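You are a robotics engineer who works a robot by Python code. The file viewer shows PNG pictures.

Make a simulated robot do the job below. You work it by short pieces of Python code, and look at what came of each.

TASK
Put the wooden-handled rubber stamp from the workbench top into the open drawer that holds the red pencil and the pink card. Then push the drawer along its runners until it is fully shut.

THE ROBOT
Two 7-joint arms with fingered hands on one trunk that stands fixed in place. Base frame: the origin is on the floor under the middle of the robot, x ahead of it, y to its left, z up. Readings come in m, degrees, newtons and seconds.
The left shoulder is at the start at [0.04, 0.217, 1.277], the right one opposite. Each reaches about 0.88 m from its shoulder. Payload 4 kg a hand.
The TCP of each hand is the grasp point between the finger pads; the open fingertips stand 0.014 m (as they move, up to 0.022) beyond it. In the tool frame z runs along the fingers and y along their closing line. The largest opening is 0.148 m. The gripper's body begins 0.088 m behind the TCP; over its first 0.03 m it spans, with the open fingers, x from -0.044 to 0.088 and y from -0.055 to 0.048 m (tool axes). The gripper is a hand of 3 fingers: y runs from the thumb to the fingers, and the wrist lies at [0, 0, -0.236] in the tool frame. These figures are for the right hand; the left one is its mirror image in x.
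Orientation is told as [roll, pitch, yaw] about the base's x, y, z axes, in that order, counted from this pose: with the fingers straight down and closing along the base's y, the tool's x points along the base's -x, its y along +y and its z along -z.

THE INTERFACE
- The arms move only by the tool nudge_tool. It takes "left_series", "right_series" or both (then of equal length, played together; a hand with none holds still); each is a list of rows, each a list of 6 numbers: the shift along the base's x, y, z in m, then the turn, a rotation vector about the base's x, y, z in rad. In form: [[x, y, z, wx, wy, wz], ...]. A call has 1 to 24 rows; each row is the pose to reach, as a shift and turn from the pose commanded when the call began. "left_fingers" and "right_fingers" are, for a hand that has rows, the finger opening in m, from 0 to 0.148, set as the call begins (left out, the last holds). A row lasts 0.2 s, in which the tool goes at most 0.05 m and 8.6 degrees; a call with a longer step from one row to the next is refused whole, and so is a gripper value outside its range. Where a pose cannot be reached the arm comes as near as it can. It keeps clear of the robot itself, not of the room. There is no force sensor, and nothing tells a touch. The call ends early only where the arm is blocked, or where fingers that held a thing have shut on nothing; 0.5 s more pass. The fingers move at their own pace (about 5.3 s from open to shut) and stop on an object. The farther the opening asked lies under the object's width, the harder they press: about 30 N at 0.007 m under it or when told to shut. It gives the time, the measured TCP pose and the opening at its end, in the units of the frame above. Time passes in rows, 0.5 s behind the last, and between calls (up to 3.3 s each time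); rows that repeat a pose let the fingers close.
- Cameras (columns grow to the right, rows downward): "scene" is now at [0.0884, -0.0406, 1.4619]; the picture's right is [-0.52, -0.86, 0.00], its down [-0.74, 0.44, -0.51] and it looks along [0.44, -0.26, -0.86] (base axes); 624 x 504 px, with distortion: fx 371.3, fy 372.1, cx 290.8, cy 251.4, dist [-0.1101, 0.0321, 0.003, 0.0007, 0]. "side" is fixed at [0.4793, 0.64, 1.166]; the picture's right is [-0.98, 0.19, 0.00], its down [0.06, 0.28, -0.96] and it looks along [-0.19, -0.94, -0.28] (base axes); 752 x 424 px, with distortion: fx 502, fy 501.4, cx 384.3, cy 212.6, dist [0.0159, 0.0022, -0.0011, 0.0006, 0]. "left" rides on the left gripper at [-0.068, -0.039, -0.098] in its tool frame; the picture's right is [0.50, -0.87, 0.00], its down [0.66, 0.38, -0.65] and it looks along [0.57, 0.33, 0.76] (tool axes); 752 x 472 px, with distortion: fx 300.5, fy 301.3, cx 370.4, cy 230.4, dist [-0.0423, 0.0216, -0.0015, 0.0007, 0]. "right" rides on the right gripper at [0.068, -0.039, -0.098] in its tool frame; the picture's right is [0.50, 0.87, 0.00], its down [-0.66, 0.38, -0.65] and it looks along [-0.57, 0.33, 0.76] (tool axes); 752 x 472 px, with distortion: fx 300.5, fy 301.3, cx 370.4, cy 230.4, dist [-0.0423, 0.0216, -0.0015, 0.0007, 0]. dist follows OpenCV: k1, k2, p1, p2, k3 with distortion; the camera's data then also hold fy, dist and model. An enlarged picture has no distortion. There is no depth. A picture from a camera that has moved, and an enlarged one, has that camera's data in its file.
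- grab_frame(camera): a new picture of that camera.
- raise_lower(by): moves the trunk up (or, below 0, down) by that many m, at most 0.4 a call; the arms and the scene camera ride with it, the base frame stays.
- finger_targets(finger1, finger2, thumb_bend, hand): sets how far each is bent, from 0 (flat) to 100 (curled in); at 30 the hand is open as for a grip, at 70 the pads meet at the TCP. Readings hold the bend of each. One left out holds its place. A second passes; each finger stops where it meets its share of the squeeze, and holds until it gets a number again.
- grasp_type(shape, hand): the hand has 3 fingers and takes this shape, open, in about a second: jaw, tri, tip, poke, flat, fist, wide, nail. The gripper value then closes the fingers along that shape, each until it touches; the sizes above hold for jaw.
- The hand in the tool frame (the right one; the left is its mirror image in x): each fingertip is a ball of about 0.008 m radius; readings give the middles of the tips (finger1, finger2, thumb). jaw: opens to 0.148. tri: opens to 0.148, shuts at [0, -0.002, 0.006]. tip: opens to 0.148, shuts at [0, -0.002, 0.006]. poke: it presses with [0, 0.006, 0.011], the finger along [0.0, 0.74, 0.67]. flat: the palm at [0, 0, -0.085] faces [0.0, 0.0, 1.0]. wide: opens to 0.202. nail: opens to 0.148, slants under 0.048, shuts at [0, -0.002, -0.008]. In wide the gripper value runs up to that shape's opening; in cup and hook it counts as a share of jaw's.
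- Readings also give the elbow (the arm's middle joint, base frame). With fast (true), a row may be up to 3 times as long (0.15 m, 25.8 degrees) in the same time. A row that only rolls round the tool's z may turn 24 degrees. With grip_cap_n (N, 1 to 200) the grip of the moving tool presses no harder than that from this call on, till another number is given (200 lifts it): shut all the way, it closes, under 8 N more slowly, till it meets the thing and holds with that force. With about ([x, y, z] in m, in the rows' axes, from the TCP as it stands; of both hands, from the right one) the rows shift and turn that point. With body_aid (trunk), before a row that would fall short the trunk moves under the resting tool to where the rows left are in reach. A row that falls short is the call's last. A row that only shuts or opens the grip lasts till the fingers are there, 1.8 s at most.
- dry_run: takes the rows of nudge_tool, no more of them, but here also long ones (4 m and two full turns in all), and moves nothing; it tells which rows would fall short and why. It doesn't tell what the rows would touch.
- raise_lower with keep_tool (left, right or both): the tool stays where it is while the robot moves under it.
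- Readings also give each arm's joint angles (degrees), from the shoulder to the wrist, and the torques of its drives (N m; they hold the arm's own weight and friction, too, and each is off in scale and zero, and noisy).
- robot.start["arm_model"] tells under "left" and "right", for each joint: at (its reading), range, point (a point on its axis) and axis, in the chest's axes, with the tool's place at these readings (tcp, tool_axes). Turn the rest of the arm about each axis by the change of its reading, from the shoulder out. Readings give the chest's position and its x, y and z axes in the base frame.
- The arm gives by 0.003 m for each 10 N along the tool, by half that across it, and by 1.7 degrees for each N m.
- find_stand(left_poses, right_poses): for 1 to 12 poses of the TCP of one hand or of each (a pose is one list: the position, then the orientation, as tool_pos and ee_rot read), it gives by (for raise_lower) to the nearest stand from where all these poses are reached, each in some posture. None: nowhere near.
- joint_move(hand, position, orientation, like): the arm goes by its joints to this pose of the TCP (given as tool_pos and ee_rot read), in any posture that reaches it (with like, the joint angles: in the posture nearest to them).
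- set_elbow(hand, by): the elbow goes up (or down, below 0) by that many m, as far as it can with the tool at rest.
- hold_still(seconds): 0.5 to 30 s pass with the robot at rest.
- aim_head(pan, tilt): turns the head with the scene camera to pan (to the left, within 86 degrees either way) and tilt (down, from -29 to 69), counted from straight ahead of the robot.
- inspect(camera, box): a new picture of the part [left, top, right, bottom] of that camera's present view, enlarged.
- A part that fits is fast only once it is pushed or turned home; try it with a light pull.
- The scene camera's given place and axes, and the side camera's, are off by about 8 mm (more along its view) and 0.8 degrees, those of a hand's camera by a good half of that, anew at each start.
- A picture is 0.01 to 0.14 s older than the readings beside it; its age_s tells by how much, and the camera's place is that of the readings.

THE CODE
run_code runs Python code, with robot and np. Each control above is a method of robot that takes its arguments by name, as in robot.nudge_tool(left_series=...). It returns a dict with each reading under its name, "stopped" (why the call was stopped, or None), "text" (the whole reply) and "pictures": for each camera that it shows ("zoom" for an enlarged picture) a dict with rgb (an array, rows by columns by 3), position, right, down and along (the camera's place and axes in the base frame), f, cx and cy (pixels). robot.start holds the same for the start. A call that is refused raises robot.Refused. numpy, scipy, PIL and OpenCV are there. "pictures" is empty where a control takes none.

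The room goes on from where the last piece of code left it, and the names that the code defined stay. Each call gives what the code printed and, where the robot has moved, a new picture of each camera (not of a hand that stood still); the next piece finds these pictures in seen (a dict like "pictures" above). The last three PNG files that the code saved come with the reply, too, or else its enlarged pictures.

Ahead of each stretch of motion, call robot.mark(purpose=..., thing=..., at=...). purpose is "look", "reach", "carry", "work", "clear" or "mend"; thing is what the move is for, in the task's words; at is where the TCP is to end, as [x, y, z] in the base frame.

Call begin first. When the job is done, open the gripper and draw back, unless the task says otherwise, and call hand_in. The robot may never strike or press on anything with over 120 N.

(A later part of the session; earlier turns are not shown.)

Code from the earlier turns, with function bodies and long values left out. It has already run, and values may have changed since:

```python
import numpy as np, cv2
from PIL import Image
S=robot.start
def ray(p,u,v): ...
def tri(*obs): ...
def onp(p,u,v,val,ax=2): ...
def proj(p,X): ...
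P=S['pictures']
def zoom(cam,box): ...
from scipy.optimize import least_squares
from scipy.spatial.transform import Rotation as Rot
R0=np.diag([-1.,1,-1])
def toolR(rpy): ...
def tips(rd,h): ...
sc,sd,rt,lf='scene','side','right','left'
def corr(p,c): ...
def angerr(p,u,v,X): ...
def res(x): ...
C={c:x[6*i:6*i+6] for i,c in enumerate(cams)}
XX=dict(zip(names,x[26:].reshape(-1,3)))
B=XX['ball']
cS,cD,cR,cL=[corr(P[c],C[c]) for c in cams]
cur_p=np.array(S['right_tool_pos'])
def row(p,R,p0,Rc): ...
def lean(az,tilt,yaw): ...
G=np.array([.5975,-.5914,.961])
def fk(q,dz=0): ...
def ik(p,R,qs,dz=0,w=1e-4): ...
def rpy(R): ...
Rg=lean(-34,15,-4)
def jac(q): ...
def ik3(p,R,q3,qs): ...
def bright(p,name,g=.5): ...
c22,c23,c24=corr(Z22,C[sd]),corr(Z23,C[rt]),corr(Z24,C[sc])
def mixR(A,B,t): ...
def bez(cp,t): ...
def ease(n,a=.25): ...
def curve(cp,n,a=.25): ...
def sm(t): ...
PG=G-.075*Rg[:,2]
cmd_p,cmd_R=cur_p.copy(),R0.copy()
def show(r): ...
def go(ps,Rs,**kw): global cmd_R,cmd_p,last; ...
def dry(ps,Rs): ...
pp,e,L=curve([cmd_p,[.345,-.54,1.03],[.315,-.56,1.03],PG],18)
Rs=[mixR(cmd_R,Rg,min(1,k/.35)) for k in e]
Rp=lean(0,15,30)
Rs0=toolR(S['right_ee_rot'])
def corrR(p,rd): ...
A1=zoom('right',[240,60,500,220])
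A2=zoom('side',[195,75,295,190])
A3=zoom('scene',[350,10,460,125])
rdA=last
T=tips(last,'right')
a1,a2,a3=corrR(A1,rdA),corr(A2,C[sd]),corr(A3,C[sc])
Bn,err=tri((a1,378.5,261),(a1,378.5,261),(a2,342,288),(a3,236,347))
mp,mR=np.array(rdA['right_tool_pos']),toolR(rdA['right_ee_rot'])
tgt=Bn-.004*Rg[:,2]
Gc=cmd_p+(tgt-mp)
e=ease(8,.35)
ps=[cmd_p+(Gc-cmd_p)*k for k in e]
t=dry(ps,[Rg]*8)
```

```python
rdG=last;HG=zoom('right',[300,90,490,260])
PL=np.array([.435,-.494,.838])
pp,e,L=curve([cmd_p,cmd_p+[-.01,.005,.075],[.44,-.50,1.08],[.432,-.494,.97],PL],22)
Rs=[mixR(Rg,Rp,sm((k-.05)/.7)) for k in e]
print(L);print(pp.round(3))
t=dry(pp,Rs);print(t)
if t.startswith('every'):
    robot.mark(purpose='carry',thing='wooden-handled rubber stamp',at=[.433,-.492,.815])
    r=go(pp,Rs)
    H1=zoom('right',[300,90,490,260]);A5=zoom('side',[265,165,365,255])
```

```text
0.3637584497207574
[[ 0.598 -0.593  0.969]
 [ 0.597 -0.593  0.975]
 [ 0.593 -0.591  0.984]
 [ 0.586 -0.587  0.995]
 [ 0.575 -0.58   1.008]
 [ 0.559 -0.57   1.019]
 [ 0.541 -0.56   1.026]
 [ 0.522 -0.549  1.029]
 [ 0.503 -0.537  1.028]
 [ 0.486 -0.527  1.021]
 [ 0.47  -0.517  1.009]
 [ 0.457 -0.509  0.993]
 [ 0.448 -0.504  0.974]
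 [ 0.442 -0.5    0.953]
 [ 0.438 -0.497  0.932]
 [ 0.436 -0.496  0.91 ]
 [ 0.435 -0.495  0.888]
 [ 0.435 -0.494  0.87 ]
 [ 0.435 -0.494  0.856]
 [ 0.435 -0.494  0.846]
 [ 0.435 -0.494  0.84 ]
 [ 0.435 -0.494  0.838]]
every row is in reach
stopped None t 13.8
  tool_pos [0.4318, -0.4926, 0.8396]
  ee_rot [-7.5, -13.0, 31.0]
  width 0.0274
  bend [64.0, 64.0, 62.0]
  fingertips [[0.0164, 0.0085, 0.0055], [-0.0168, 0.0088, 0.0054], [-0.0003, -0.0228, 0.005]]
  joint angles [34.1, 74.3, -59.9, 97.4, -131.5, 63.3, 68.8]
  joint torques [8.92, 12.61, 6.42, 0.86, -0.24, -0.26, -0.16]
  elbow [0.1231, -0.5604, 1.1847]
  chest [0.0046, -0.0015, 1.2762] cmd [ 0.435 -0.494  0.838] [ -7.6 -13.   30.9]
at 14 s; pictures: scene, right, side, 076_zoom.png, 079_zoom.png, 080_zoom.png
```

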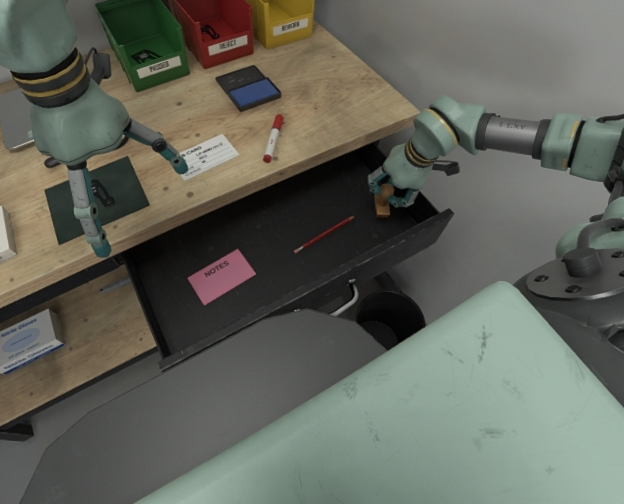

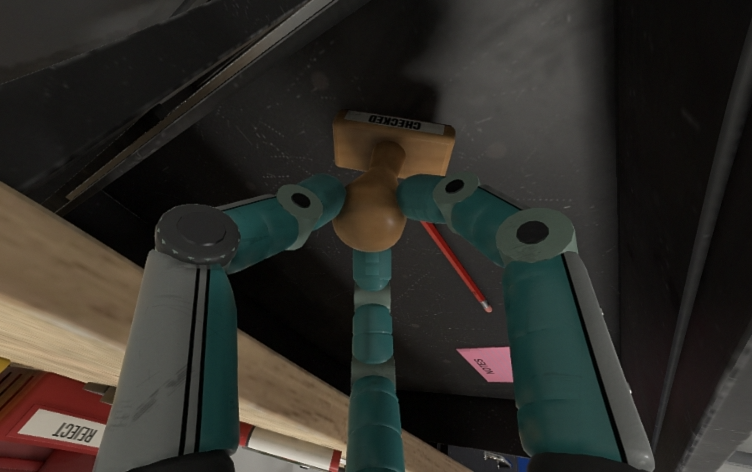

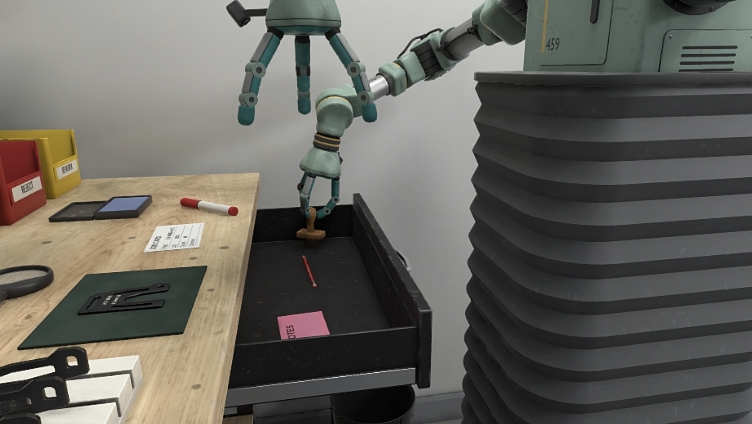

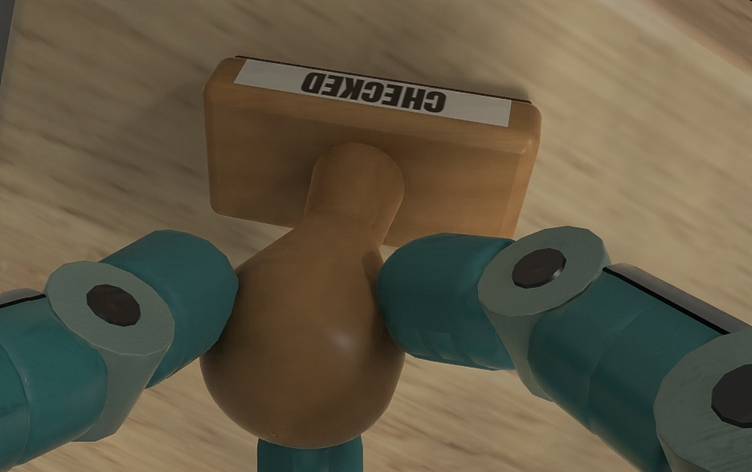

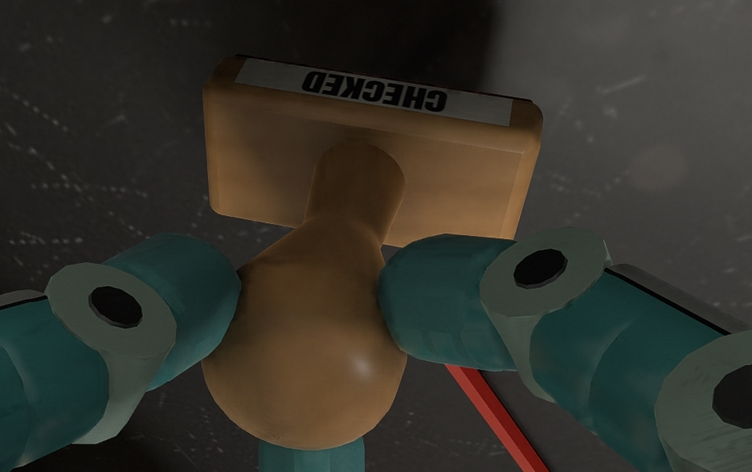

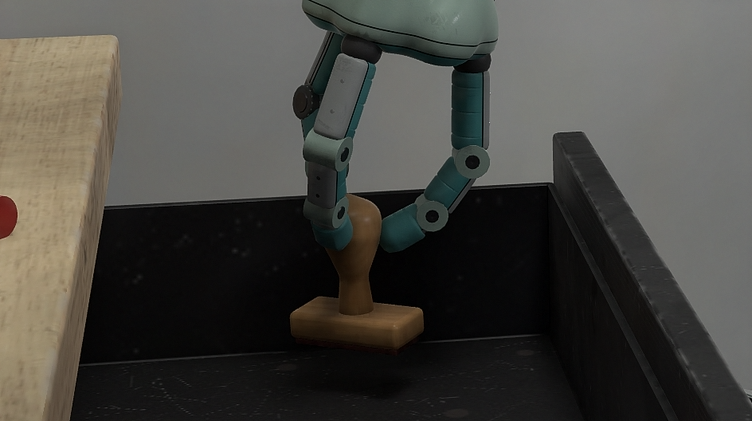

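```python
rdH=last
h1,a5=corrR(H1,rdH),corr(A5,C[sd])
bb,e1=tri((h1,304,349),(a5,352,225));nb,e2=tri((h1,358,186),(a5,356,309));ax=(bb-nb)/np.linalg.norm(bb-nb)
print(bb,e1,nb,e2,ax)
cR2=corrR(seen['right'],rdH);print('pencil end px',proj(cR2,XX['pend']),'card',proj(cR2,XX['F_c2']))
PD=cmd_p+[0,0,.8153-.8396]
UP=np.array([.415,-.49,.90])
qn=np.array(rdH['right_joint angles'])
for az,tilt,y,mid_az,mid_t in[(0,55,-.38,0,35),(0,55,-.38,20,45),(10,58,-.38,20,50),(10,58,-.38,30,55),(10,58,-.38,40,50),(20,58,-.38,35,55),(10,58,-.42,25,55)]:
    Rq=lean(az,tilt,30+az);Rm=lean(mid_az,mid_t,30+mid_az/2)
    ps=[PD,UP,[.36,-.46,.92],[.27,y-.02,.895],[.26,y,.80],[.30,y,.79],[.42,y,.79],[.56,y,.79]]
    print(az,tilt,y,mid_az,mid_t,dry(ps,[Rp,Rp,Rm]+[Rq]*5)[:230])
```

```text
[ 0.4355 -0.4955  0.8354] [0.001, 0.001] [ 0.4352 -0.4953  0.7913] [0.0007, 0.0007] [ 0.00680249 -0.004535    0.99996658]
pencil end px [490.9866221  310.63241057] card [457.49093322 350.03265635]
0 55 -0.38 0 35 right hand would fall short: row 8 (row 8: joint 5 at its end (1 is at the shoulder); short by 0.043 m and 0.0 degrees; another posture of the arm reaches the last pose; with body_aid the robot looks for a place from which the row
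0 55 -0.38 20 45 right hand would fall short: row 8 (row 8: joint 5 at its end (1 is at the shoulder); short by 0.052 m and 0.0 degrees; another posture of the arm reaches the last pose; with body_aid the robot looks for a place from which the row
10 58 -0.38 20 50 every row is in reach
10 58 -0.38 30 55 every row is in reach
10 58 -0.38 40 50 every row is in reach
20 58 -0.38 35 55 every row is in reach
10 58 -0.42 25 55 every row is in reach
at 14 s; pictures: scene, side
```

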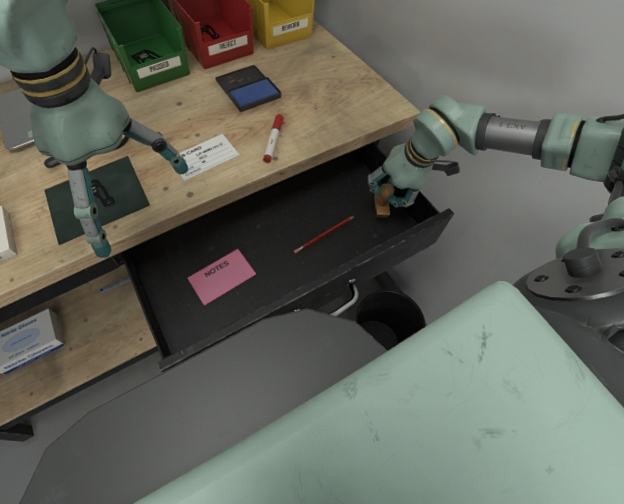

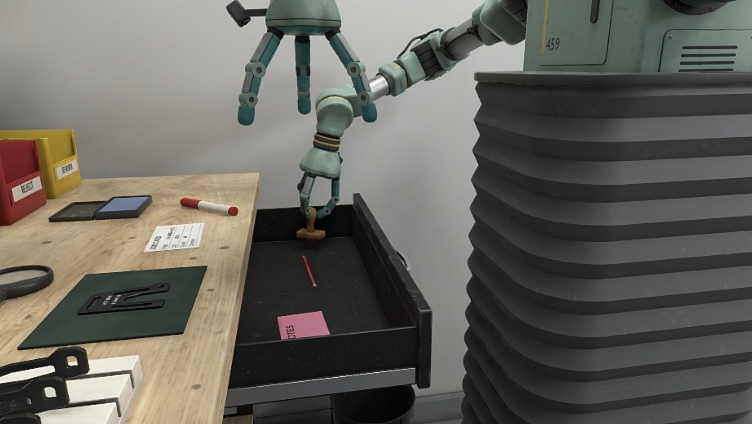

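```python
PD=cmd_p+[0,0,-.0242]
ps=[cmd_p+(PD-cmd_p)*k for k in(.2,.55,.85,1)]
robot.mark(purpose='carry',thing='wooden-handled rubber stamp',at=[.433,-.492,.815])
r=go(ps,[Rp]*4)
H2=zoom('right',[300,90,490,260]);A6=zoom('side',[265,185,365,265]);bright(H2,'a.png',.65);bright(A6,'b.png',.6)
```

```text
stopped None t 16.0
  tool_pos [0.4342, -0.4936, 0.8149]
  ee_rot [-7.5, -13.0, 31.0]
  width 0.0274
  bend [64.0, 64.0, 62.0]
  fingertips [[0.0164, 0.0085, 0.0055], [-0.0168, 0.0088, 0.0054], [-0.0003, -0.0228, 0.005]]
  joint angles [32.3, 72.1, -60.2, 94.2, -131.9, 60.5, 68.9]
  joint torques [9.71, 12.88, 7.25, 1.58, 0.0, -0.11, -0.1]
  elbow [0.1305, -0.5555, 1.1687]
  chest [0.0047, -0.0015, 1.2762] cmd [ 0.435  -0.494   0.8138] [ -7.6 -13.   30.9]
at 16 s; pictures: scene, right, side, a.png, b.png
```

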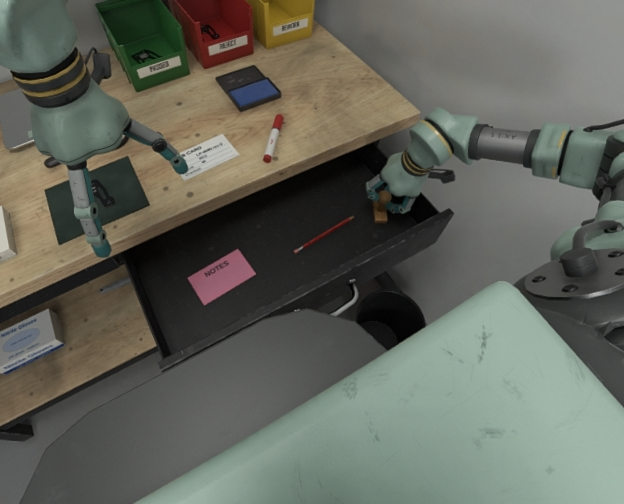

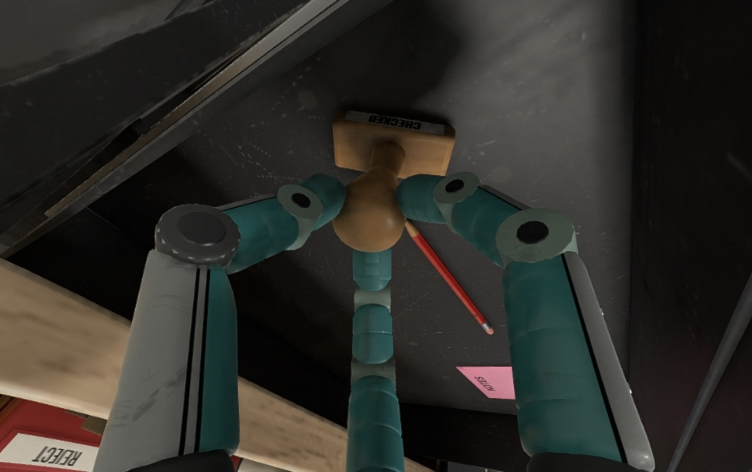

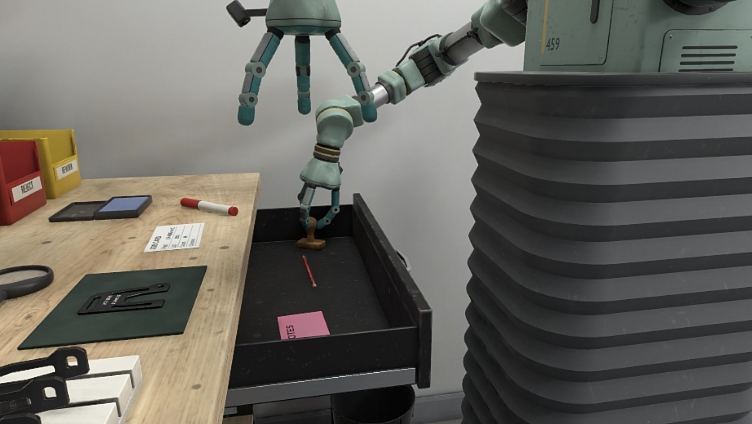

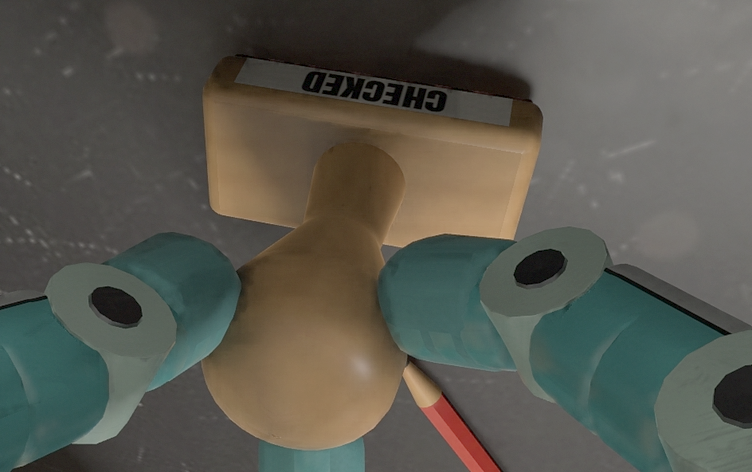

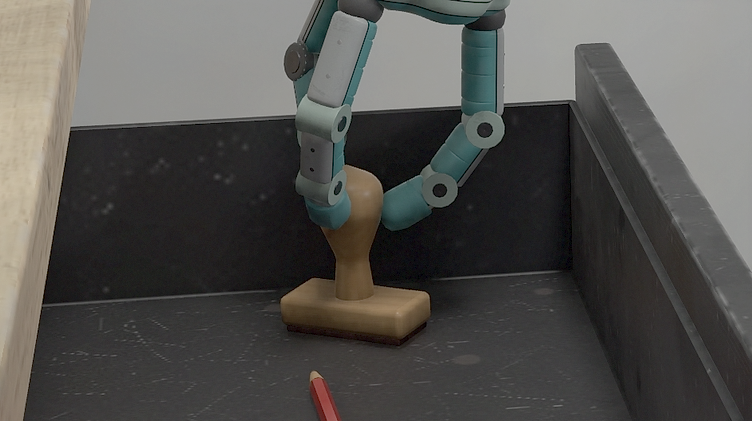

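```python
rdD=last;h2,a6=corrR(H2,rdD),corr(A6,C[sd])
print('floor spot',tri((h2,667,235),(a6,466,359)),'scratch',tri((h2,637,150),(a6,503,337)),'rubber',tri((h2,533,100),(a6,426,326)))
print('wall top',onp(a6,569,101,-.556,1),'wall foot',onp(a6,571,269,-.553,1),'knob top',onp(a6,352,165,-.4955,1))
Rq=lean(15,58,45)
UP=cmd_p-.045*Rp[:,2]
PP=np.array([.272,-.385,.80])
def hand_pts(w):
    r=w/2+.008;o=[]
    for a in(30,150,270):
        u=np.array([np.cos(np.radians(a)),np.sin(np.radians(a)),0])
        ch=[u*r+[0,0,.006],u*(r+.014)+[0,0,-.011],u*(.04+.3*w)+[0,0,-.043],u*.035+[0,0,-.09]]
        for i in range(3): o+=[(ch[i]+(ch[i+1]-ch[i])*t,.011) for t in(0,.5)]
    return o+[(np.array([.077,-.047,-.114]),.022),(np.array([0,0,-.12]),.05),(np.array([0,0,-.236]),.06)]
def boxd(p,lo,hi): return np.linalg.norm(np.maximum(0,np.maximum(np.array(lo)-p,p-np.array(hi))))
OB={'front':([.307,-.568,.74],[.34,.07,.858]),'side':([.32,-.562,.74],[.6,-.55,.835]),'bench':([.548,-.67,.866],[1.2,1,.903]),'handle':([.262,-.325,.783],[.31,-.18,.807]),'wall':([-1,-2,0],[2,-.752,2]),'stamp':([.42,-.513,.75],[.453,-.48,.828])}
def clear(ps,Rs,ws,obs):
    return {k:round(min(boxd(p+R@h,*OB[k])-rr for p,R,w in zip(ps,Rs,ws) for h,rr in hand_pts(w)),3) for k in obs}
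pp,e,L=curve([UP,UP+[-.015,0,.07],[.30,-.43,.97],[.235,-.39,.90],[.24,-.385,.81],PP],21,.2)
Rs=[mixR(Rp,Rq,sm(k/.6)) for k in e]
print(L,pp.round(3));print(clear(pp,Rs,[max(.012,.055-.0056*i) for i in range(21)],OB))
print(dry([UP]+list(pp)+[[.42,-.385,.795],[.56,-.385,.795]],[Rp]+Rs+[Rq,Rq]))
for xs in(.55,.57,.59): print(xs,[clear([np.array([xs-.014,-.385,z])],[Rq],[.012],['bench']) for z in(.78,.79,.8)])
print(clear([np.array([.294,-.385,.79])],[Rq],[.012],['handle','front']))
print([(Rq@h).round(3) for h,_ in hand_pts(.012)[0:18:2]])
```

```text
floor spot (array([ 0.3893, -0.4499,  0.749 ]), [0.0008, 0.0008]) scratch (array([ 0.3801, -0.4718,  0.7507]), [0.0086, 0.0086]) rubber (array([ 0.4035, -0.49  ,  0.7508]), [0.0006, 0.0006])
wall top [ 0.3285 -0.556   0.8341] wall foot [ 0.3296 -0.553   0.7516] knob top [ 0.4336 -0.4955  0.8269]
0.31638512292744636 [[ 0.423 -0.494  0.859]
 [ 0.421 -0.494  0.866]
 [ 0.416 -0.492  0.876]
 [ 0.408 -0.488  0.889]
 [ 0.395 -0.482  0.901]
 [ 0.381 -0.475  0.911]
 [ 0.366 -0.466  0.918]
 [ 0.35  -0.457  0.921]
 [ 0.333 -0.448  0.922]
 [ 0.317 -0.438  0.92 ]
 [ 0.302 -0.429  0.915]
 [ 0.288 -0.42   0.906]
 [ 0.276 -0.411  0.895]
 [ 0.266 -0.404  0.881]
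 [ 0.258 -0.397  0.865]
 [ 0.254 -0.392  0.847]
 [ 0.254 -0.388  0.829]
 [ 0.258 -0.386  0.814]
 [ 0.264 -0.385  0.805]
 [ 0.27  -0.385  0.801]
 [ 0.272 -0.385  0.8  ]]
{'front': np.float64(0.012), 'side': np.float64(0.023), 'bench': np.float64(0.093), 'handle': np.float64(0.028), 'wall': np.float64(0.157), 'stamp': np.float64(0.021)}
every row is in reach
0.55 [{'bench': np.float64(0.041)}, {'bench': np.float64(0.033)}, {'bench': np.float64(0.025)}]
0.57 [{'bench': np.float64(0.033)}, {'bench': np.float64(0.024)}, {'bench': np.float64(0.015)}]
0.59 [{'bench': np.float64(0.024)}, {'bench': np.float64(0.014)}, {'bench': np.float64(0.005)}]
{'handle': np.float64(0.025), 'front': np.float64(-0.01)}
[array([-0.002, -0.001, -0.015]), array([-0.023, -0.006, -0.018]), array([-0.058, -0.015, -0.014]), array([0.005, 0.014, 0.003]), array([-0.008,  0.023,  0.018]), array([-0.034,  0.03 ,  0.041]), array([ 0.012, -0.009,  0.003]), array([ 0.004, -0.024,  0.018]), array([-0.014, -0.043,  0.041])]
at 16 s; pictures: scene, side
```

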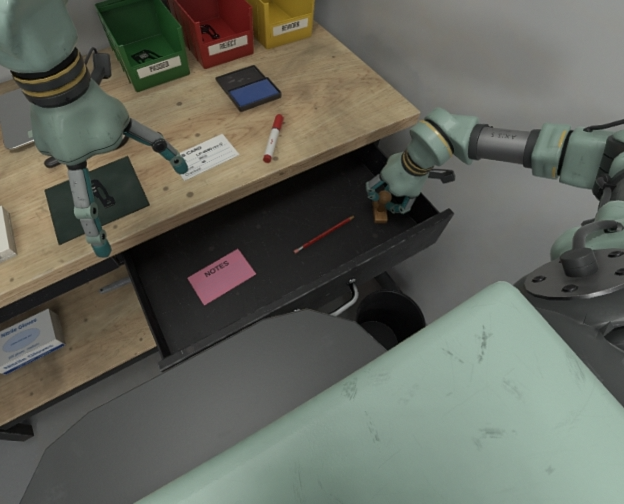

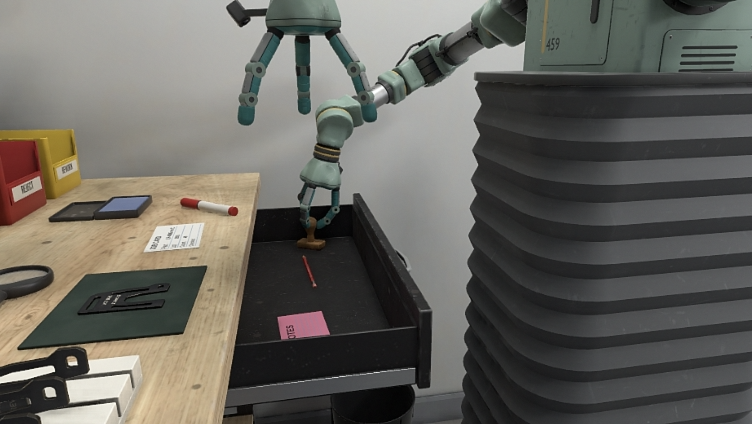

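```python
robot.mark(purpose='clear',thing='wooden-handled rubber stamp',at=[float(v) for v in UP])
r=go([cmd_p],[Rp],right_fingers=.058)
if r['right_width']>.05:
    ps=[cmd_p+(UP-cmd_p)*k for k in(.2,.6,1)]
    r=go(ps,[Rp]*3)
A7=zoom('side',[265,185,365,265]);bright(A7,'b.png',.6)
```

```text
stopped None t 17.3
  tool_pos [0.4342, -0.4934, 0.8151]
  ee_rot [-7.5, -13.0, 31.0]
  width 0.0581
  bend [54.0, 55.0, 54.0]
  fingertips [[0.0311, 0.0187, 0.0055], [-0.0316, 0.0183, 0.0065], [-0.0003, -0.0375, 0.0065]]
  joint angles [32.3, 72.2, -60.2, 94.3, -131.9, 60.5, 68.9]
  joint torques [8.81, 14.05, 6.81, 0.67, -0.04, -0.16, -0.07]
  elbow [0.1263, -0.556, 1.1691]
  chest [0.0046, -0.0014, 1.2762] cmd [ 0.435  -0.494   0.8138] [ -7.6 -13.   30.9]
stopped None t 18.5
  tool_pos [0.4221, -0.4917, 0.8576]
  ee_rot [-7.6, -13.0, 31.0]
  width 0.0582
  bend [54.0, 55.0, 54.0]
  fingertips [[0.0321, 0.0194, 0.0057], [-0.0316, 0.0183, 0.0065], [-0.0003, -0.0375, 0.0065]]
  joint angles [33.6, 77.4, -58.9, 101.5, -131.2, 64.4, 69.9]
  joint torques [9.49, 13.9, 6.94, 1.79, 0.06, -0.1, -0.07]
  elbow [0.1112, -0.5672, 1.1983]
  chest [0.0045, -0.0014, 1.2762] cmd [ 0.4234 -0.494   0.8573] [ -7.6 -13.   30.9]
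at 19 s; pictures: scene, right, side, b.png
```

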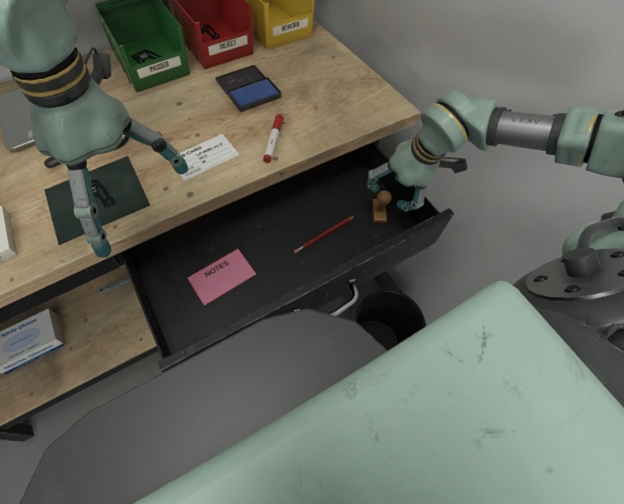

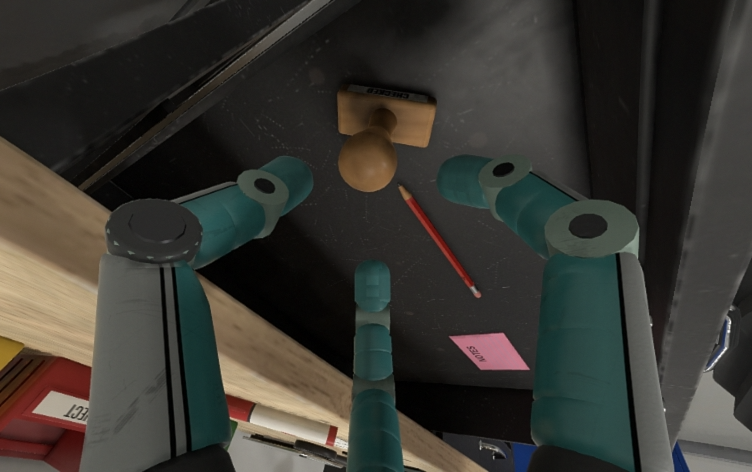

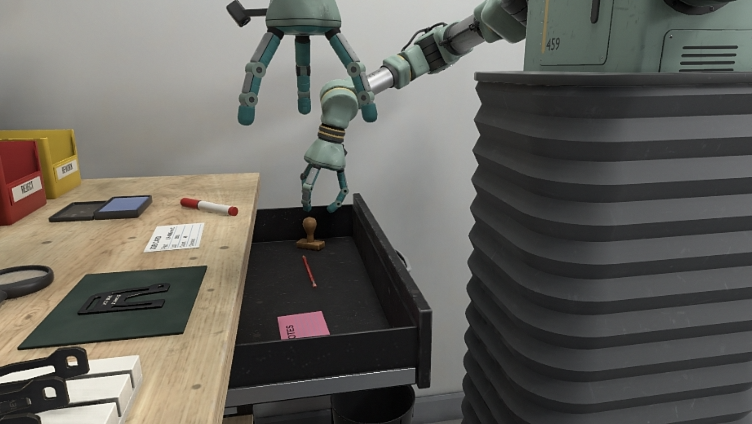

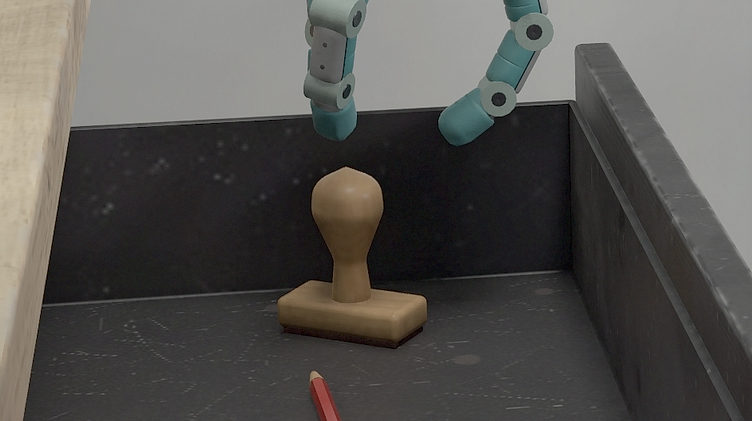

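```python
PP=np.array([.272,-.385,.787])
pp,e,L=curve([cmd_p,cmd_p+[-.015,0,.07],[.30,-.43,.97],[.235,-.39,.90],[.24,-.385,.80],PP],22,.2)
Rs=[mixR(Rp,Rq,sm(k/.6)) for k in e]
print(clear(pp[:-3],Rs[:-3],[max(.0,.058-.0056*i) for i in range(22)],OB))
print(dry(list(pp)+[[.42,-.385,.787],[.57,-.385,.787]],Rs+[Rq,Rq]))
q=np.array(last['right_joint angles'])
for p,R in list(zip(pp,Rs))+[(np.array([xx,-.385,.787]),Rq) for xx in np.arange(.3,.58,.03)]:
    for it in range(30):
        a,b,_=fk(q);er=np.r_[p-a,Rot.from_matrix(R@b.T).as_rotvec()];J=jac(q)
        q=q+.3*np.degrees(J.T@np.linalg.solve(J@J.T+1e-5*np.eye(6),er))
    print(p.round(3),q.round(),fk(q)[2][3].round(2))
```

```text
{'front': np.float64(0.016), 'side': np.float64(0.022), 'bench': np.float64(0.092), 'handle': np.float64(0.034), 'wall': np.float64(0.157), 'stamp': np.float64(0.022)}
every row is in reach
[ 0.423 -0.494  0.859] [  34.   77.  -59.  100. -130.   64.   68.] [ 0.11 -0.57  1.2 ]
[ 0.421 -0.494  0.865] [  34.   77.  -59.  101. -130.   65.   69.] [ 0.11 -0.57  1.2 ]
[ 0.417 -0.492  0.875] [  34.   79.  -58.  103. -130.   64.   70.] [ 0.11 -0.57  1.21]
[ 0.409 -0.489  0.887] [  32.   82.  -58.  107. -130.   60.   73.] [ 0.09 -0.57  1.22]
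[ 0.397 -0.483  0.9  ] [  29.   87.  -58.  112. -131.   51.   79.] [ 0.08 -0.58  1.25]
[ 0.383 -0.476  0.91 ] [  26.   92.  -61.  117. -136.   40.   90.] [ 0.06 -0.58  1.27]
[ 0.368 -0.468  0.917] [  25.   96.  -67.  121. -151.   29.  108.] [ 0.05 -0.58  1.29]
[ 0.353 -0.459  0.921] [  33.   98.  -81.  124. -179.   23.  134.] [ 0.03 -0.58  1.3 ]
[ 0.337 -0.45   0.922] [  47.  100. -100.  126. -211.   22.  158.] [ 0.01 -0.58  1.3 ]
[ 0.321 -0.44   0.92 ] [  57.  100. -115.  126. -238.   26.  177.] [ 0.   -0.58  1.29]
[ 0.306 -0.431  0.915] [  59.  100. -125.  126. -257.   34.  187.] [-0.   -0.58  1.28]
[ 0.292 -0.422  0.907] [  59.   98. -130.  125. -267.   42.  189.] [ 0.01 -0.58  1.27]
[ 0.279 -0.414  0.896] [  58.   95. -134.  124. -271.   49.  187.] [ 0.02 -0.58  1.27]
[ 0.269 -0.406  0.883] [  56.   92. -137.  124. -273.   55.  185.] [ 0.03 -0.58  1.25]
[ 0.261 -0.4    0.867] [  54.   88. -140.  122. -275.   62.  182.] [ 0.05 -0.58  1.24]
[ 0.256 -0.395  0.85 ] [  51.   84. -141.  120. -277.   68.  181.] [ 0.07 -0.58  1.22]
[ 0.254 -0.39   0.833] [  48.   80. -141.  117. -277.   73.  180.] [ 0.09 -0.57  1.2 ]
[ 0.255 -0.387  0.814] [  46.   76. -141.  114. -278.   76.  180.] [ 0.1  -0.57  1.19]
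[ 0.259 -0.386  0.8  ] [  45.   73. -140.  112. -277.   78.  180.] [ 0.11 -0.56  1.17]
[ 0.265 -0.385  0.792] [  45.   71. -140.  110. -276.   78.  181.] [ 0.12 -0.56  1.17]
[ 0.27  -0.385  0.788] [  45.   71. -140.  109. -276.   78.  182.] [ 0.12 -0.55  1.16]
[ 0.272 -0.385  0.787] [  45.   70. -140.  109. -275.   78.  182.] [ 0.12 -0.55  1.16]
[ 0.3   -0.385  0.787] [  49.   70. -140.  108. -272.   73.  184.] [ 0.13 -0.55  1.17]
[ 0.33  -0.385  0.787] [  52.   69. -139.  107. -268.   69.  186.] [ 0.15 -0.55  1.17]
[ 0.36  -0.385  0.787] [  56.   67. -139.  105. -264.   65.  188.] [ 0.16 -0.55  1.17]
[ 0.39  -0.385  0.787] [  59.   66. -139.  102. -261.   61.  190.] [ 0.17 -0.54  1.17]
[ 0.42  -0.385  0.787] [  61.   64. -138.  100. -258.   58.  193.] [ 0.19 -0.53  1.17]
[ 0.45  -0.385  0.787] [  63.   61. -138.   96. -256.   54.  196.] [ 0.2  -0.53  1.17]
[ 0.48  -0.385  0.787] [  65.   59. -137.   92. -254.   51.  199.] [ 0.22 -0.52  1.17]
[ 0.51  -0.385  0.787] [  66.   56. -137.   88. -253.   47.  203.] [ 0.23 -0.51  1.17]
[ 0.54  -0.385  0.787] [  67.   53. -136.   83. -252.   44.  208.] [ 0.25 -0.5   1.17]
[ 0.57  -0.385  0.787] [  68.   50. -136.   77. -253.   40.  213.] [ 0.26 -0.48  1.16]
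at 19 s; pictures: scene, side
```

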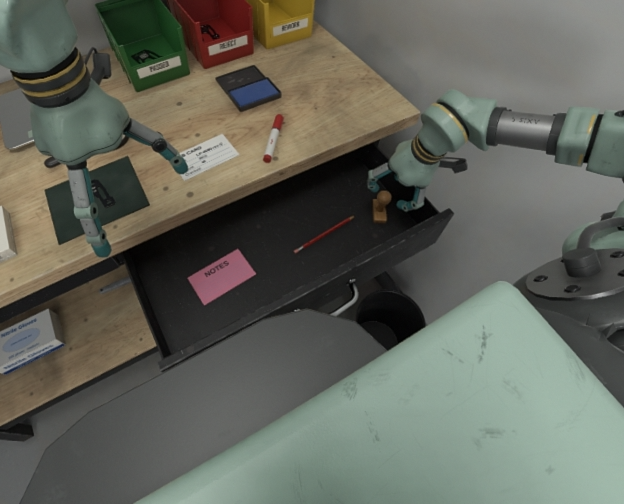

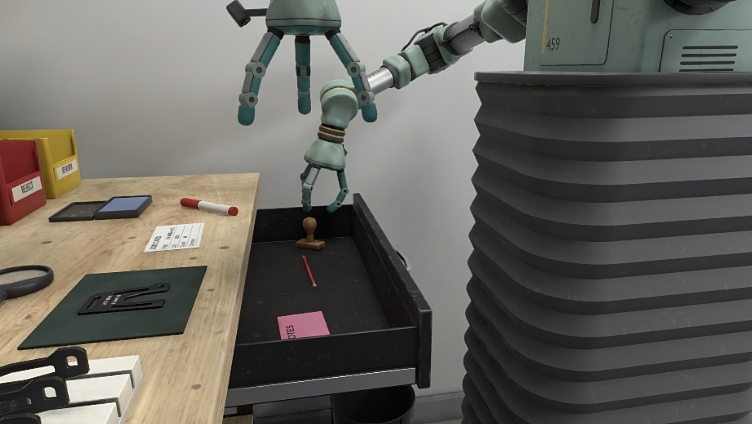

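```python
qa,_=ik3(cmd_p,Rp,-59,np.array(last['right_joint angles']))
Rq=lean(10,58,40)
qb,_=ik3(PP,Rq,-62,[-18,73,-60,115,-56,-55,21]);print(qa.round(),qb.round())
Rs=[];q=qa.copy()
for p,k in zip(pp,e):
    qi=qa+(qb-qa)*sm(k/.9)
    def f(z):
        qq=qi.copy();qq[[0,1,3]]=z;return fk(qq)[0]-p
    z=least_squares(f,q[[0,1,3]],xtol=1e-12,ftol=1e-12,gtol=1e-12).x;q=qi.copy();q[[0,1,3]]=z
    R=Rot.from_matrix(fk(q)[1]).as_matrix();d=np.degrees(Rot.from_matrix(R@(Rs[-1] if Rs else Rp).T).magnitude());Rs.append(R)
    print(p.round(3),q.round(),'az',round(np.degrees(np.arctan2(R[1,2],R[0,2]))),'tilt',round(np.degrees(np.arccos(-R[2,2]))),'step',round(d,1),fk(q)[2][3].round(2))
Rs[-1]=Rq
print(clear(pp[:-3],Rs[:-3],[max(.0,.058-.0056*i) for i in range(22)],OB))
print(dry(list(pp)+[[.42,-.385,.787],[.58,-.385,.787]],Rs+[Rq,Rq]))
print('branch test',dry(list(pp)+[[.42,-.385,.787],[.58,-.385,.787]],Rs+[lean(-20,55,10)]*2))
```

```text
[  34.   76.  -59.   99. -130.   64.   68.] [-17.  73. -62. 111. -60. -55.  27.]
[ 0.423 -0.494  0.859] [  34.   77.  -59.  100. -130.   64.   68.] az 0 tilt 15 step 0.2 [ 0.11 -0.57  1.2 ]
[ 0.421 -0.494  0.865] [  34.   78.  -59.  101. -130.   64.   68.] az 0 tilt 16 step 0.8 [ 0.11 -0.57  1.2 ]
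[ 0.417 -0.492  0.875] [  34.   79.  -59.  103. -130.   63.   68.] az 1 tilt 16 step 1.8 [ 0.1  -0.57  1.21]
[ 0.409 -0.489  0.887] [  33.   82.  -59.  106. -128.   60.   67.] az 5 tilt 18 step 3.3 [ 0.09 -0.57  1.22]
[ 0.397 -0.483  0.9  ] [  32.   86.  -59.  110. -125.   54.   65.] az 10 tilt 20 step 4.9 [ 0.08 -0.58  1.24]
[ 0.383 -0.476  0.91 ] [  29.   90.  -59.  113. -120.   47.   62.] az 17 tilt 22 step 5.4 [ 0.07 -0.58  1.26]
[ 0.368 -0.468  0.917] [  26.   94.  -60.  115. -115.   38.   59.] az 23 tilt 25 step 5.4 [ 0.05 -0.58  1.28]
[ 0.353 -0.459  0.921] [  21.   97.  -60.  117. -109.   28.   56.] az 28 tilt 28 step 5.1 [ 0.05 -0.58  1.3 ]
[ 0.337 -0.45   0.922] [  15.  100.  -60.  119. -103.   17.   52.] az 31 tilt 32 step 4.5 [ 0.04 -0.58  1.32]
[ 0.321 -0.44   0.92 ] [  9. 102. -60. 120. -96.   6.  48.] az 33 tilt 35 step 3.9 [ 0.05 -0.58  1.33]
[ 0.306 -0.431  0.915] [  2. 103. -61. 122. -89.  -5.  44.] az 34 tilt 38 step 3.4 [ 0.05 -0.58  1.34]
[ 0.292 -0.422  0.907] [ -4. 103. -61. 123. -83. -16.  41.] az 33 tilt 41 step 3.2 [ 0.06 -0.58  1.33]
[ 0.279 -0.414  0.896] [-10. 101. -61. 123. -77. -26.  37.] az 31 tilt 44 step 3.5 [ 0.06 -0.58  1.32]
[ 0.269 -0.406  0.883] [-15.  98. -62. 123. -72. -35.  34.] az 27 tilt 47 step 4.1 [ 0.06 -0.58  1.3 ]
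[ 0.261 -0.4    0.867] [-18.  94. -62. 123. -67. -43.  31.] az 23 tilt 50 step 4.6 [ 0.05 -0.58  1.27]
[ 0.256 -0.395  0.85 ] [-20.  89. -62. 122. -63. -49.  29.] az 19 tilt 53 step 4.5 [ 0.04 -0.58  1.24]
[ 0.254 -0.39   0.833] [-20.  84. -62. 120. -61. -53.  28.] az 15 tilt 54 step 3.9 [ 0.03 -0.58  1.21]
[ 0.255 -0.387  0.814] [-20.  80. -62. 117. -60. -55.  27.] az 13 tilt 56 step 2.7 [ 0.02 -0.57  1.19]
[ 0.259 -0.386  0.8  ] [-19.  76. -62. 114. -60. -55.  27.] az 12 tilt 56 step 1.6 [ 0.02 -0.56  1.17]
[ 0.265 -0.385  0.792] [-18.  74. -62. 112. -60. -55.  27.] az 11 tilt 57 step 1.2 [ 0.02 -0.56  1.16]
[ 0.27  -0.385  0.788] [-17.  73. -62. 111. -60. -55.  27.] az 10 tilt 58 step 0.8 [ 0.01 -0.56  1.15]
[ 0.272 -0.385  0.787] [-17.  73. -62. 111. -60. -55.  27.] az 10 tilt 58 step 0.3 [ 0.01 -0.56  1.15]
{'front': np.float64(0.016), 'side': np.float64(0.023), 'bench': np.float64(0.092), 'handle': np.float64(0.034), 'wall': np.float64(0.155), 'stamp': np.float64(0.022)}
every row is in reach
branch test right hand would fall short: row 23, 24 (row 23: joint 5 at its end (1 is at the shoulder); short by 0.049 m and 10.0 degrees; another posture of the arm reaches the last pose; with body_aid the robot looks for a place from which the rows are in reach)
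at 19 s; pictures: scene, side
```

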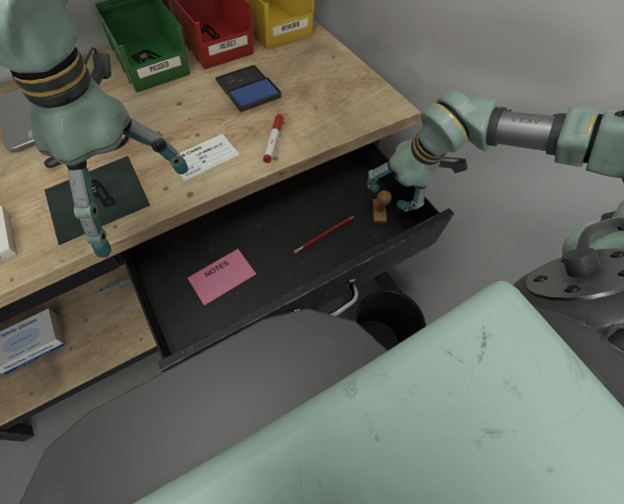

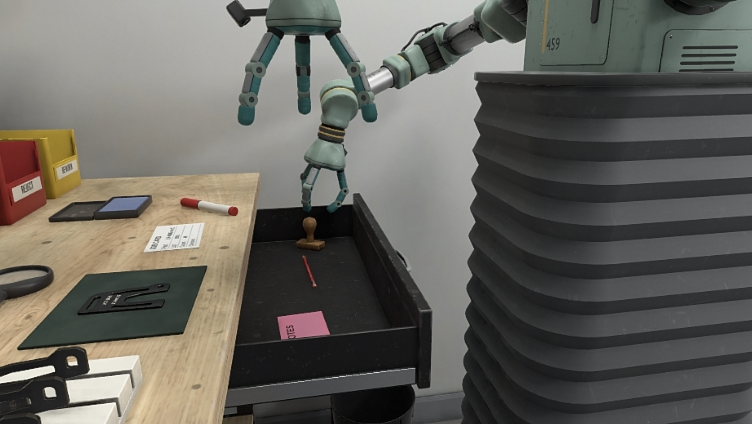

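```python
def ikj(p,R,j,val,qs):
    def f(q):
        a,b,_=fk(q);return np.r_[(a-p)*10,Rot.from_matrix(b@R.T).as_rotvec()*2,.01*(q[j]-val)]
    s=least_squares(f,qs);return s.x,np.linalg.norm(s.fun)
for az,tilt in((10,58),(20,55),(30,55),(35,60),(30,45)):
    print(az,tilt)
    for p in([.265,-.40,.88],PP,[.42,-.385,.787],[.56,-.385,.787]):
        q,er=ikj(np.array(p),lean(az,tilt,30+az),4,-155,[-40,50,0,110,-155,30,60]);print('  ',p,q.round(),round(er,3),fk(q)[2][3].round(2))
for ang in(-170,-120,-80,80,120,170):
    print(ang,dry(list(pp)+[PP],Rs+[Rq@Rot.from_euler('z',ang,degrees=True).as_matrix()])[:140])
im=P['left']['rgb'].copy()
for X in([-.1,-.55,1.15],[-.25,-.45,1.05],[-.3,-.6,1.0],[-.3,-.74,0],[-.6,-.74,0],[-.3,-.74,1.]):
    u=proj(cL,X);print(X,u.round());cv2.circle(im,(int(u[0]),int(u[1])),4,(255,0,0),-1)
Image.fromarray(im).save('a.png')
```

```text
10 58
   [0.265, -0.4, 0.88] [ -62.   42.   20.  127. -155.   12.   70.] 0.0 [-0.18 -0.47  1.13]
   [ 0.272 -0.385  0.787] [ -49.   39.    5.  111. -155.    4.   66.] 0.0 [-0.15 -0.45  1.07]
   [0.42, -0.385, 0.787] [ -22.   42.   -5.  102. -155.   18.   64.] 0.0 [-0.03 -0.46  1.01]
   [0.56, -0.385, 0.787] [   9.   45.  -30.   82. -155.   17.   75.] 0.0 [ 0.11 -0.47  1.02]
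20 55
   [0.265, -0.4, 0.88] [ -70.   56.   20.  124. -155.    3.   79.] 0.0 [-0.13 -0.53  1.18]
   [ 0.272 -0.385  0.787] [ -49.   52.   -1.  109. -155.   -2.   74.] 0.0 [-0.11 -0.5   1.11]
   [0.42, -0.385, 0.787] [ -15.   58.  -24.   98. -155.    7.   81.] 0.0 [ 0.02 -0.52  1.08]
   [0.56, -0.385, 0.787] [  29.   57.  -66.   77. -155.    2.   99.] 0.0 [ 0.16 -0.51  1.09]
30 55
   [0.265, -0.4, 0.88] [ -77.   67.   22.  118. -155.  -10.   87.] 0.0 [-0.08 -0.56  1.22]
   [ 0.272 -0.385  0.787] [ -46.   63.  -10.  104. -155.  -13.   82.] 0.0 [-0.07 -0.54  1.14]
   [0.42, -0.385, 0.787] [   0.   67.  -47.   93. -155.   -8.   93.] 0.0 [ 0.06 -0.54  1.12]
   [0.56, -0.385, 0.787] [  44.   57.  -88.   69. -155.  -16.  112.] 0.0 [ 0.19 -0.51  1.12]
35 60
   [0.265, -0.4, 0.88] [ -74.   69.   17.  112. -155.  -24.   91.] 0.0 [-0.07 -0.56  1.22]
   [ 0.272 -0.385  0.787] [ -42.   64.  -16.   97. -155.  -27.   87.] 0.0 [-0.05 -0.54  1.13]
   [0.42, -0.385, 0.787] [   4.   67.  -53.   86. -155.  -22.   98.] 0.0 [ 0.07 -0.54  1.11]
   [0.56, -0.385, 0.787] [  41.   55.  -86.   60. -155.  -30.  116.] 0.0 [ 0.2 -0.5  1.1]
30 45
   [0.265, -0.4, 0.88] [ -86.   72.   32.  124. -155.    4.   85.] 0.0 [-0.06 -0.57  1.25]
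   [ 0.272 -0.385  0.787] [ -47.   67.   -9.  111. -155.    4.   77.] 0.0 [-0.05 -0.55  1.16]
   [0.42, -0.385, 0.787] [  19.   72.  -68.   98. -155.    5.   94.] 0.0 [ 0.1  -0.55  1.15]
   [0.56, -0.385, 0.787] [  62.   56. -113.   73. -155.   -8.  120.] 0.0 [ 0.23 -0.5   1.16]
-170 every row is in reach
-120 every row is in reach
-80 every row is in reach
80 every row is in reach
120 every row is in reach
170 right hand would fall short: row 23 (row 23: the arm would meet the robot's body; short by 0.0 m and 8.0 degrees; another posture of the arm
[-0.1, -0.55, 1.15] [3581. 1021.]
[-0.25, -0.45, 1.05] [951. 431.]
[-0.3, -0.6, 1.0] [1118.  397.]
[-0.3, -0.74, 0] [631. 101.]
[-0.6, -0.74, 0] [631. 162.]
[-0.3, -0.74, 1.0] [1694.  421.]
at 19 s; pictures: scene, side, a.png
```

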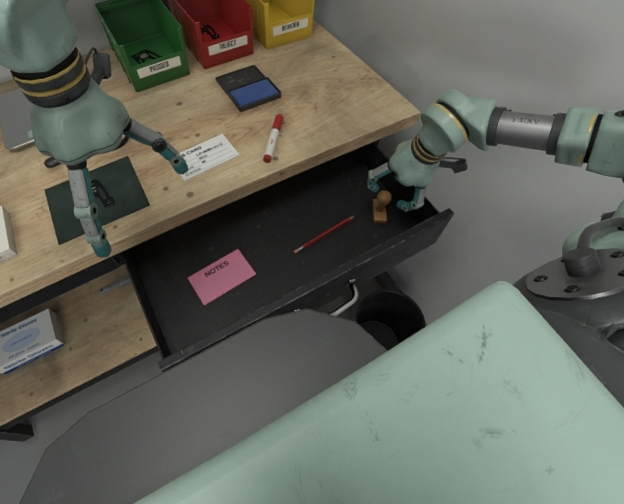

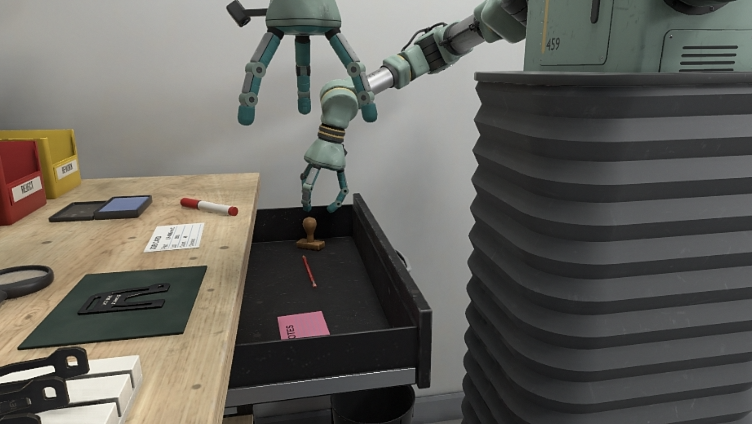

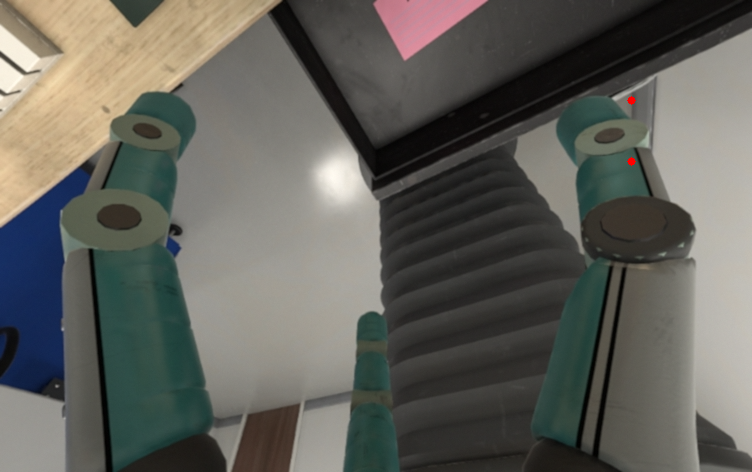

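```python
Rq=lean(18,57,30)
qb,_=ik3(PP,Rq,-62,[-18,73,-60,115,-56,-55,21]);print(qb.round())
Rs=[];q=qa.copy()
for p,k in zip(pp,e):
    qi=qa+(qb-qa)*sm(k/.9)
    def f(z):
        qq=qi.copy();qq[[0,1,3]]=z;return fk(qq)[0]-p
    z=least_squares(f,q[[0,1,3]],xtol=1e-12,ftol=1e-12,gtol=1e-12).x;q=qi.copy();q[[0,1,3]]=z
    Rs.append(Rot.from_matrix(fk(q)[1]).as_matrix())
Rs[-1]=Rq
cl=clear(pp[:-3],Rs[:-3],[max(.0,.058-.0056*i) for i in range(22)],OB);print(cl)
for xs in(.55,.57,.59): print(xs,clear([np.array([xs-.014,-.385,.787])],[Rq],[.0],['bench']))
t=dry(list(pp)+[[.42,-.385,.787],[.58,-.385,.787]],Rs+[Rq,Rq]);print(t)
if t.startswith('every') and min(cl.values())>.012:
    robot.mark(purpose='reach',thing='drawer',at=[float(v) for v in PP])
    r=go(pp,Rs,right_fingers=0.0,grip_cap_n=30)
```

```text
[-16.  76. -62. 108. -72. -47.  50.]
{'front': np.float64(0.016), 'side': np.float64(0.023), 'bench': np.float64(0.092), 'handle': np.float64(0.038), 'wall': np.float64(0.156), 'stamp': np.float64(0.022)}
0.55 {'bench': np.float64(0.039)}
0.57 {'bench': np.float64(0.025)}
0.59 {'bench': np.float64(0.016)}
every row is in reach
stopped None t 23.5
  tool_pos [0.271, -0.3825, 0.7894]
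  ee_rot [-17.2, -55.3, 39.1]
  width 0.0
  bend [70.0, 70.0, 70.0]
  fingertips [[0.0062, 0.0032, 0.0069], [-0.0064, 0.0035, 0.0068], [-0.0001, -0.0083, 0.0058]]
  joint angles [12.3, 77.3, -97.0, 109.9, -65.0, -57.7, 53.5]
  joint torques [1.87, 13.77, 1.64, 2.92, -0.19, -0.5, -0.16]
  elbow [0.0588, -0.5643, 1.1672]
  chest [0.0045, -0.0033, 1.2768] cmd [ 0.272 -0.385  0.787] [-17.8 -55.1  39.3]
at 24 s; pictures: scene, right, side
```

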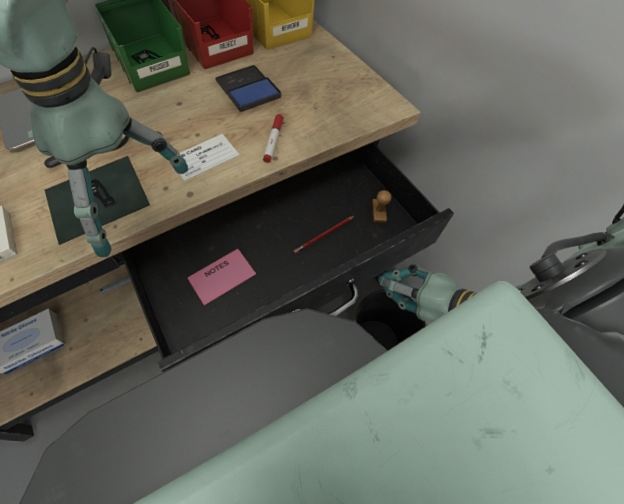

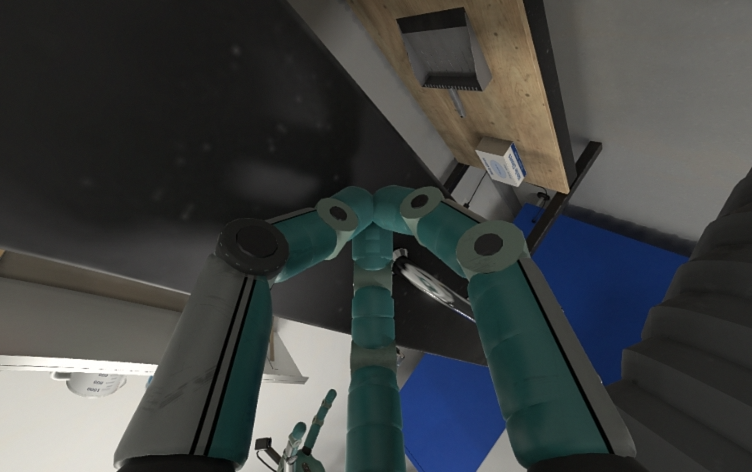

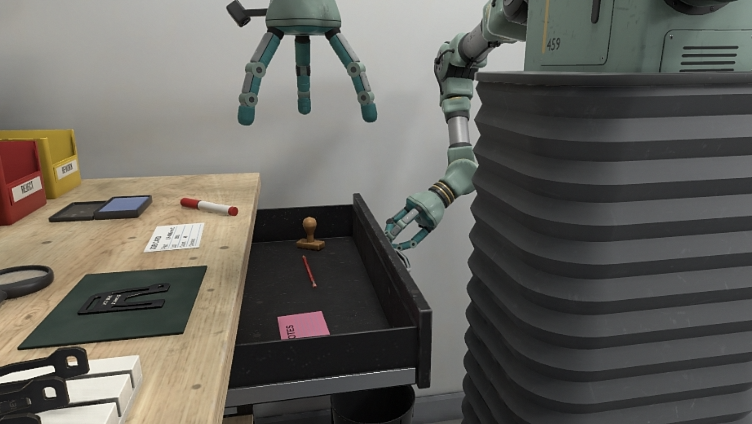

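```python
print('leg foot',onp(c23,455,165,0),onp(c23,487,181,0),onp(c23,443,183,.03))
E1=np.array([.515,-.385,.787])
e2=ease(22,.3);ps=[cmd_p+(E1-cmd_p)*k for k in e2]
t=dry(ps+[[.59,-.385,.787]],[Rq]*23);print(t)
if t.startswith('every'):
    robot.mark(purpose='work',thing='drawer',at=[.555,-.385,.787])
    r=go(ps,[Rq]*22)
```

```text
leg foot [ 0.609  -0.6221  0.    ] [ 0.6054 -0.5826  0.    ] [ 0.626  -0.6256  0.03  ]
every row is in reach
stopped None t 28.3
  tool_pos [0.5086, -0.3821, 0.7877]
  ee_rot [-17.2, -55.2, 38.8]
  width 0.0
  bend [71.0, 71.0, 72.0]
  fingertips [[0.0051, 0.0045, 0.0059], [-0.0047, 0.0041, 0.0063], [-0.0006, -0.0038, 0.0046]]
  joint angles [38.8, 63.7, -91.2, 88.3, -58.2, -22.7, 42.1]
  joint torques [11.51, 11.49, 6.82, 0.83, 0.1, -1.0, -0.05]
  elbow [0.157, -0.5324, 1.1312]
  chest [0.0047, -0.0028, 1.2763] cmd [ 0.515 -0.385  0.787] [-17.8 -55.1  39.3]
at 28 s; pictures: scene, right, side
```

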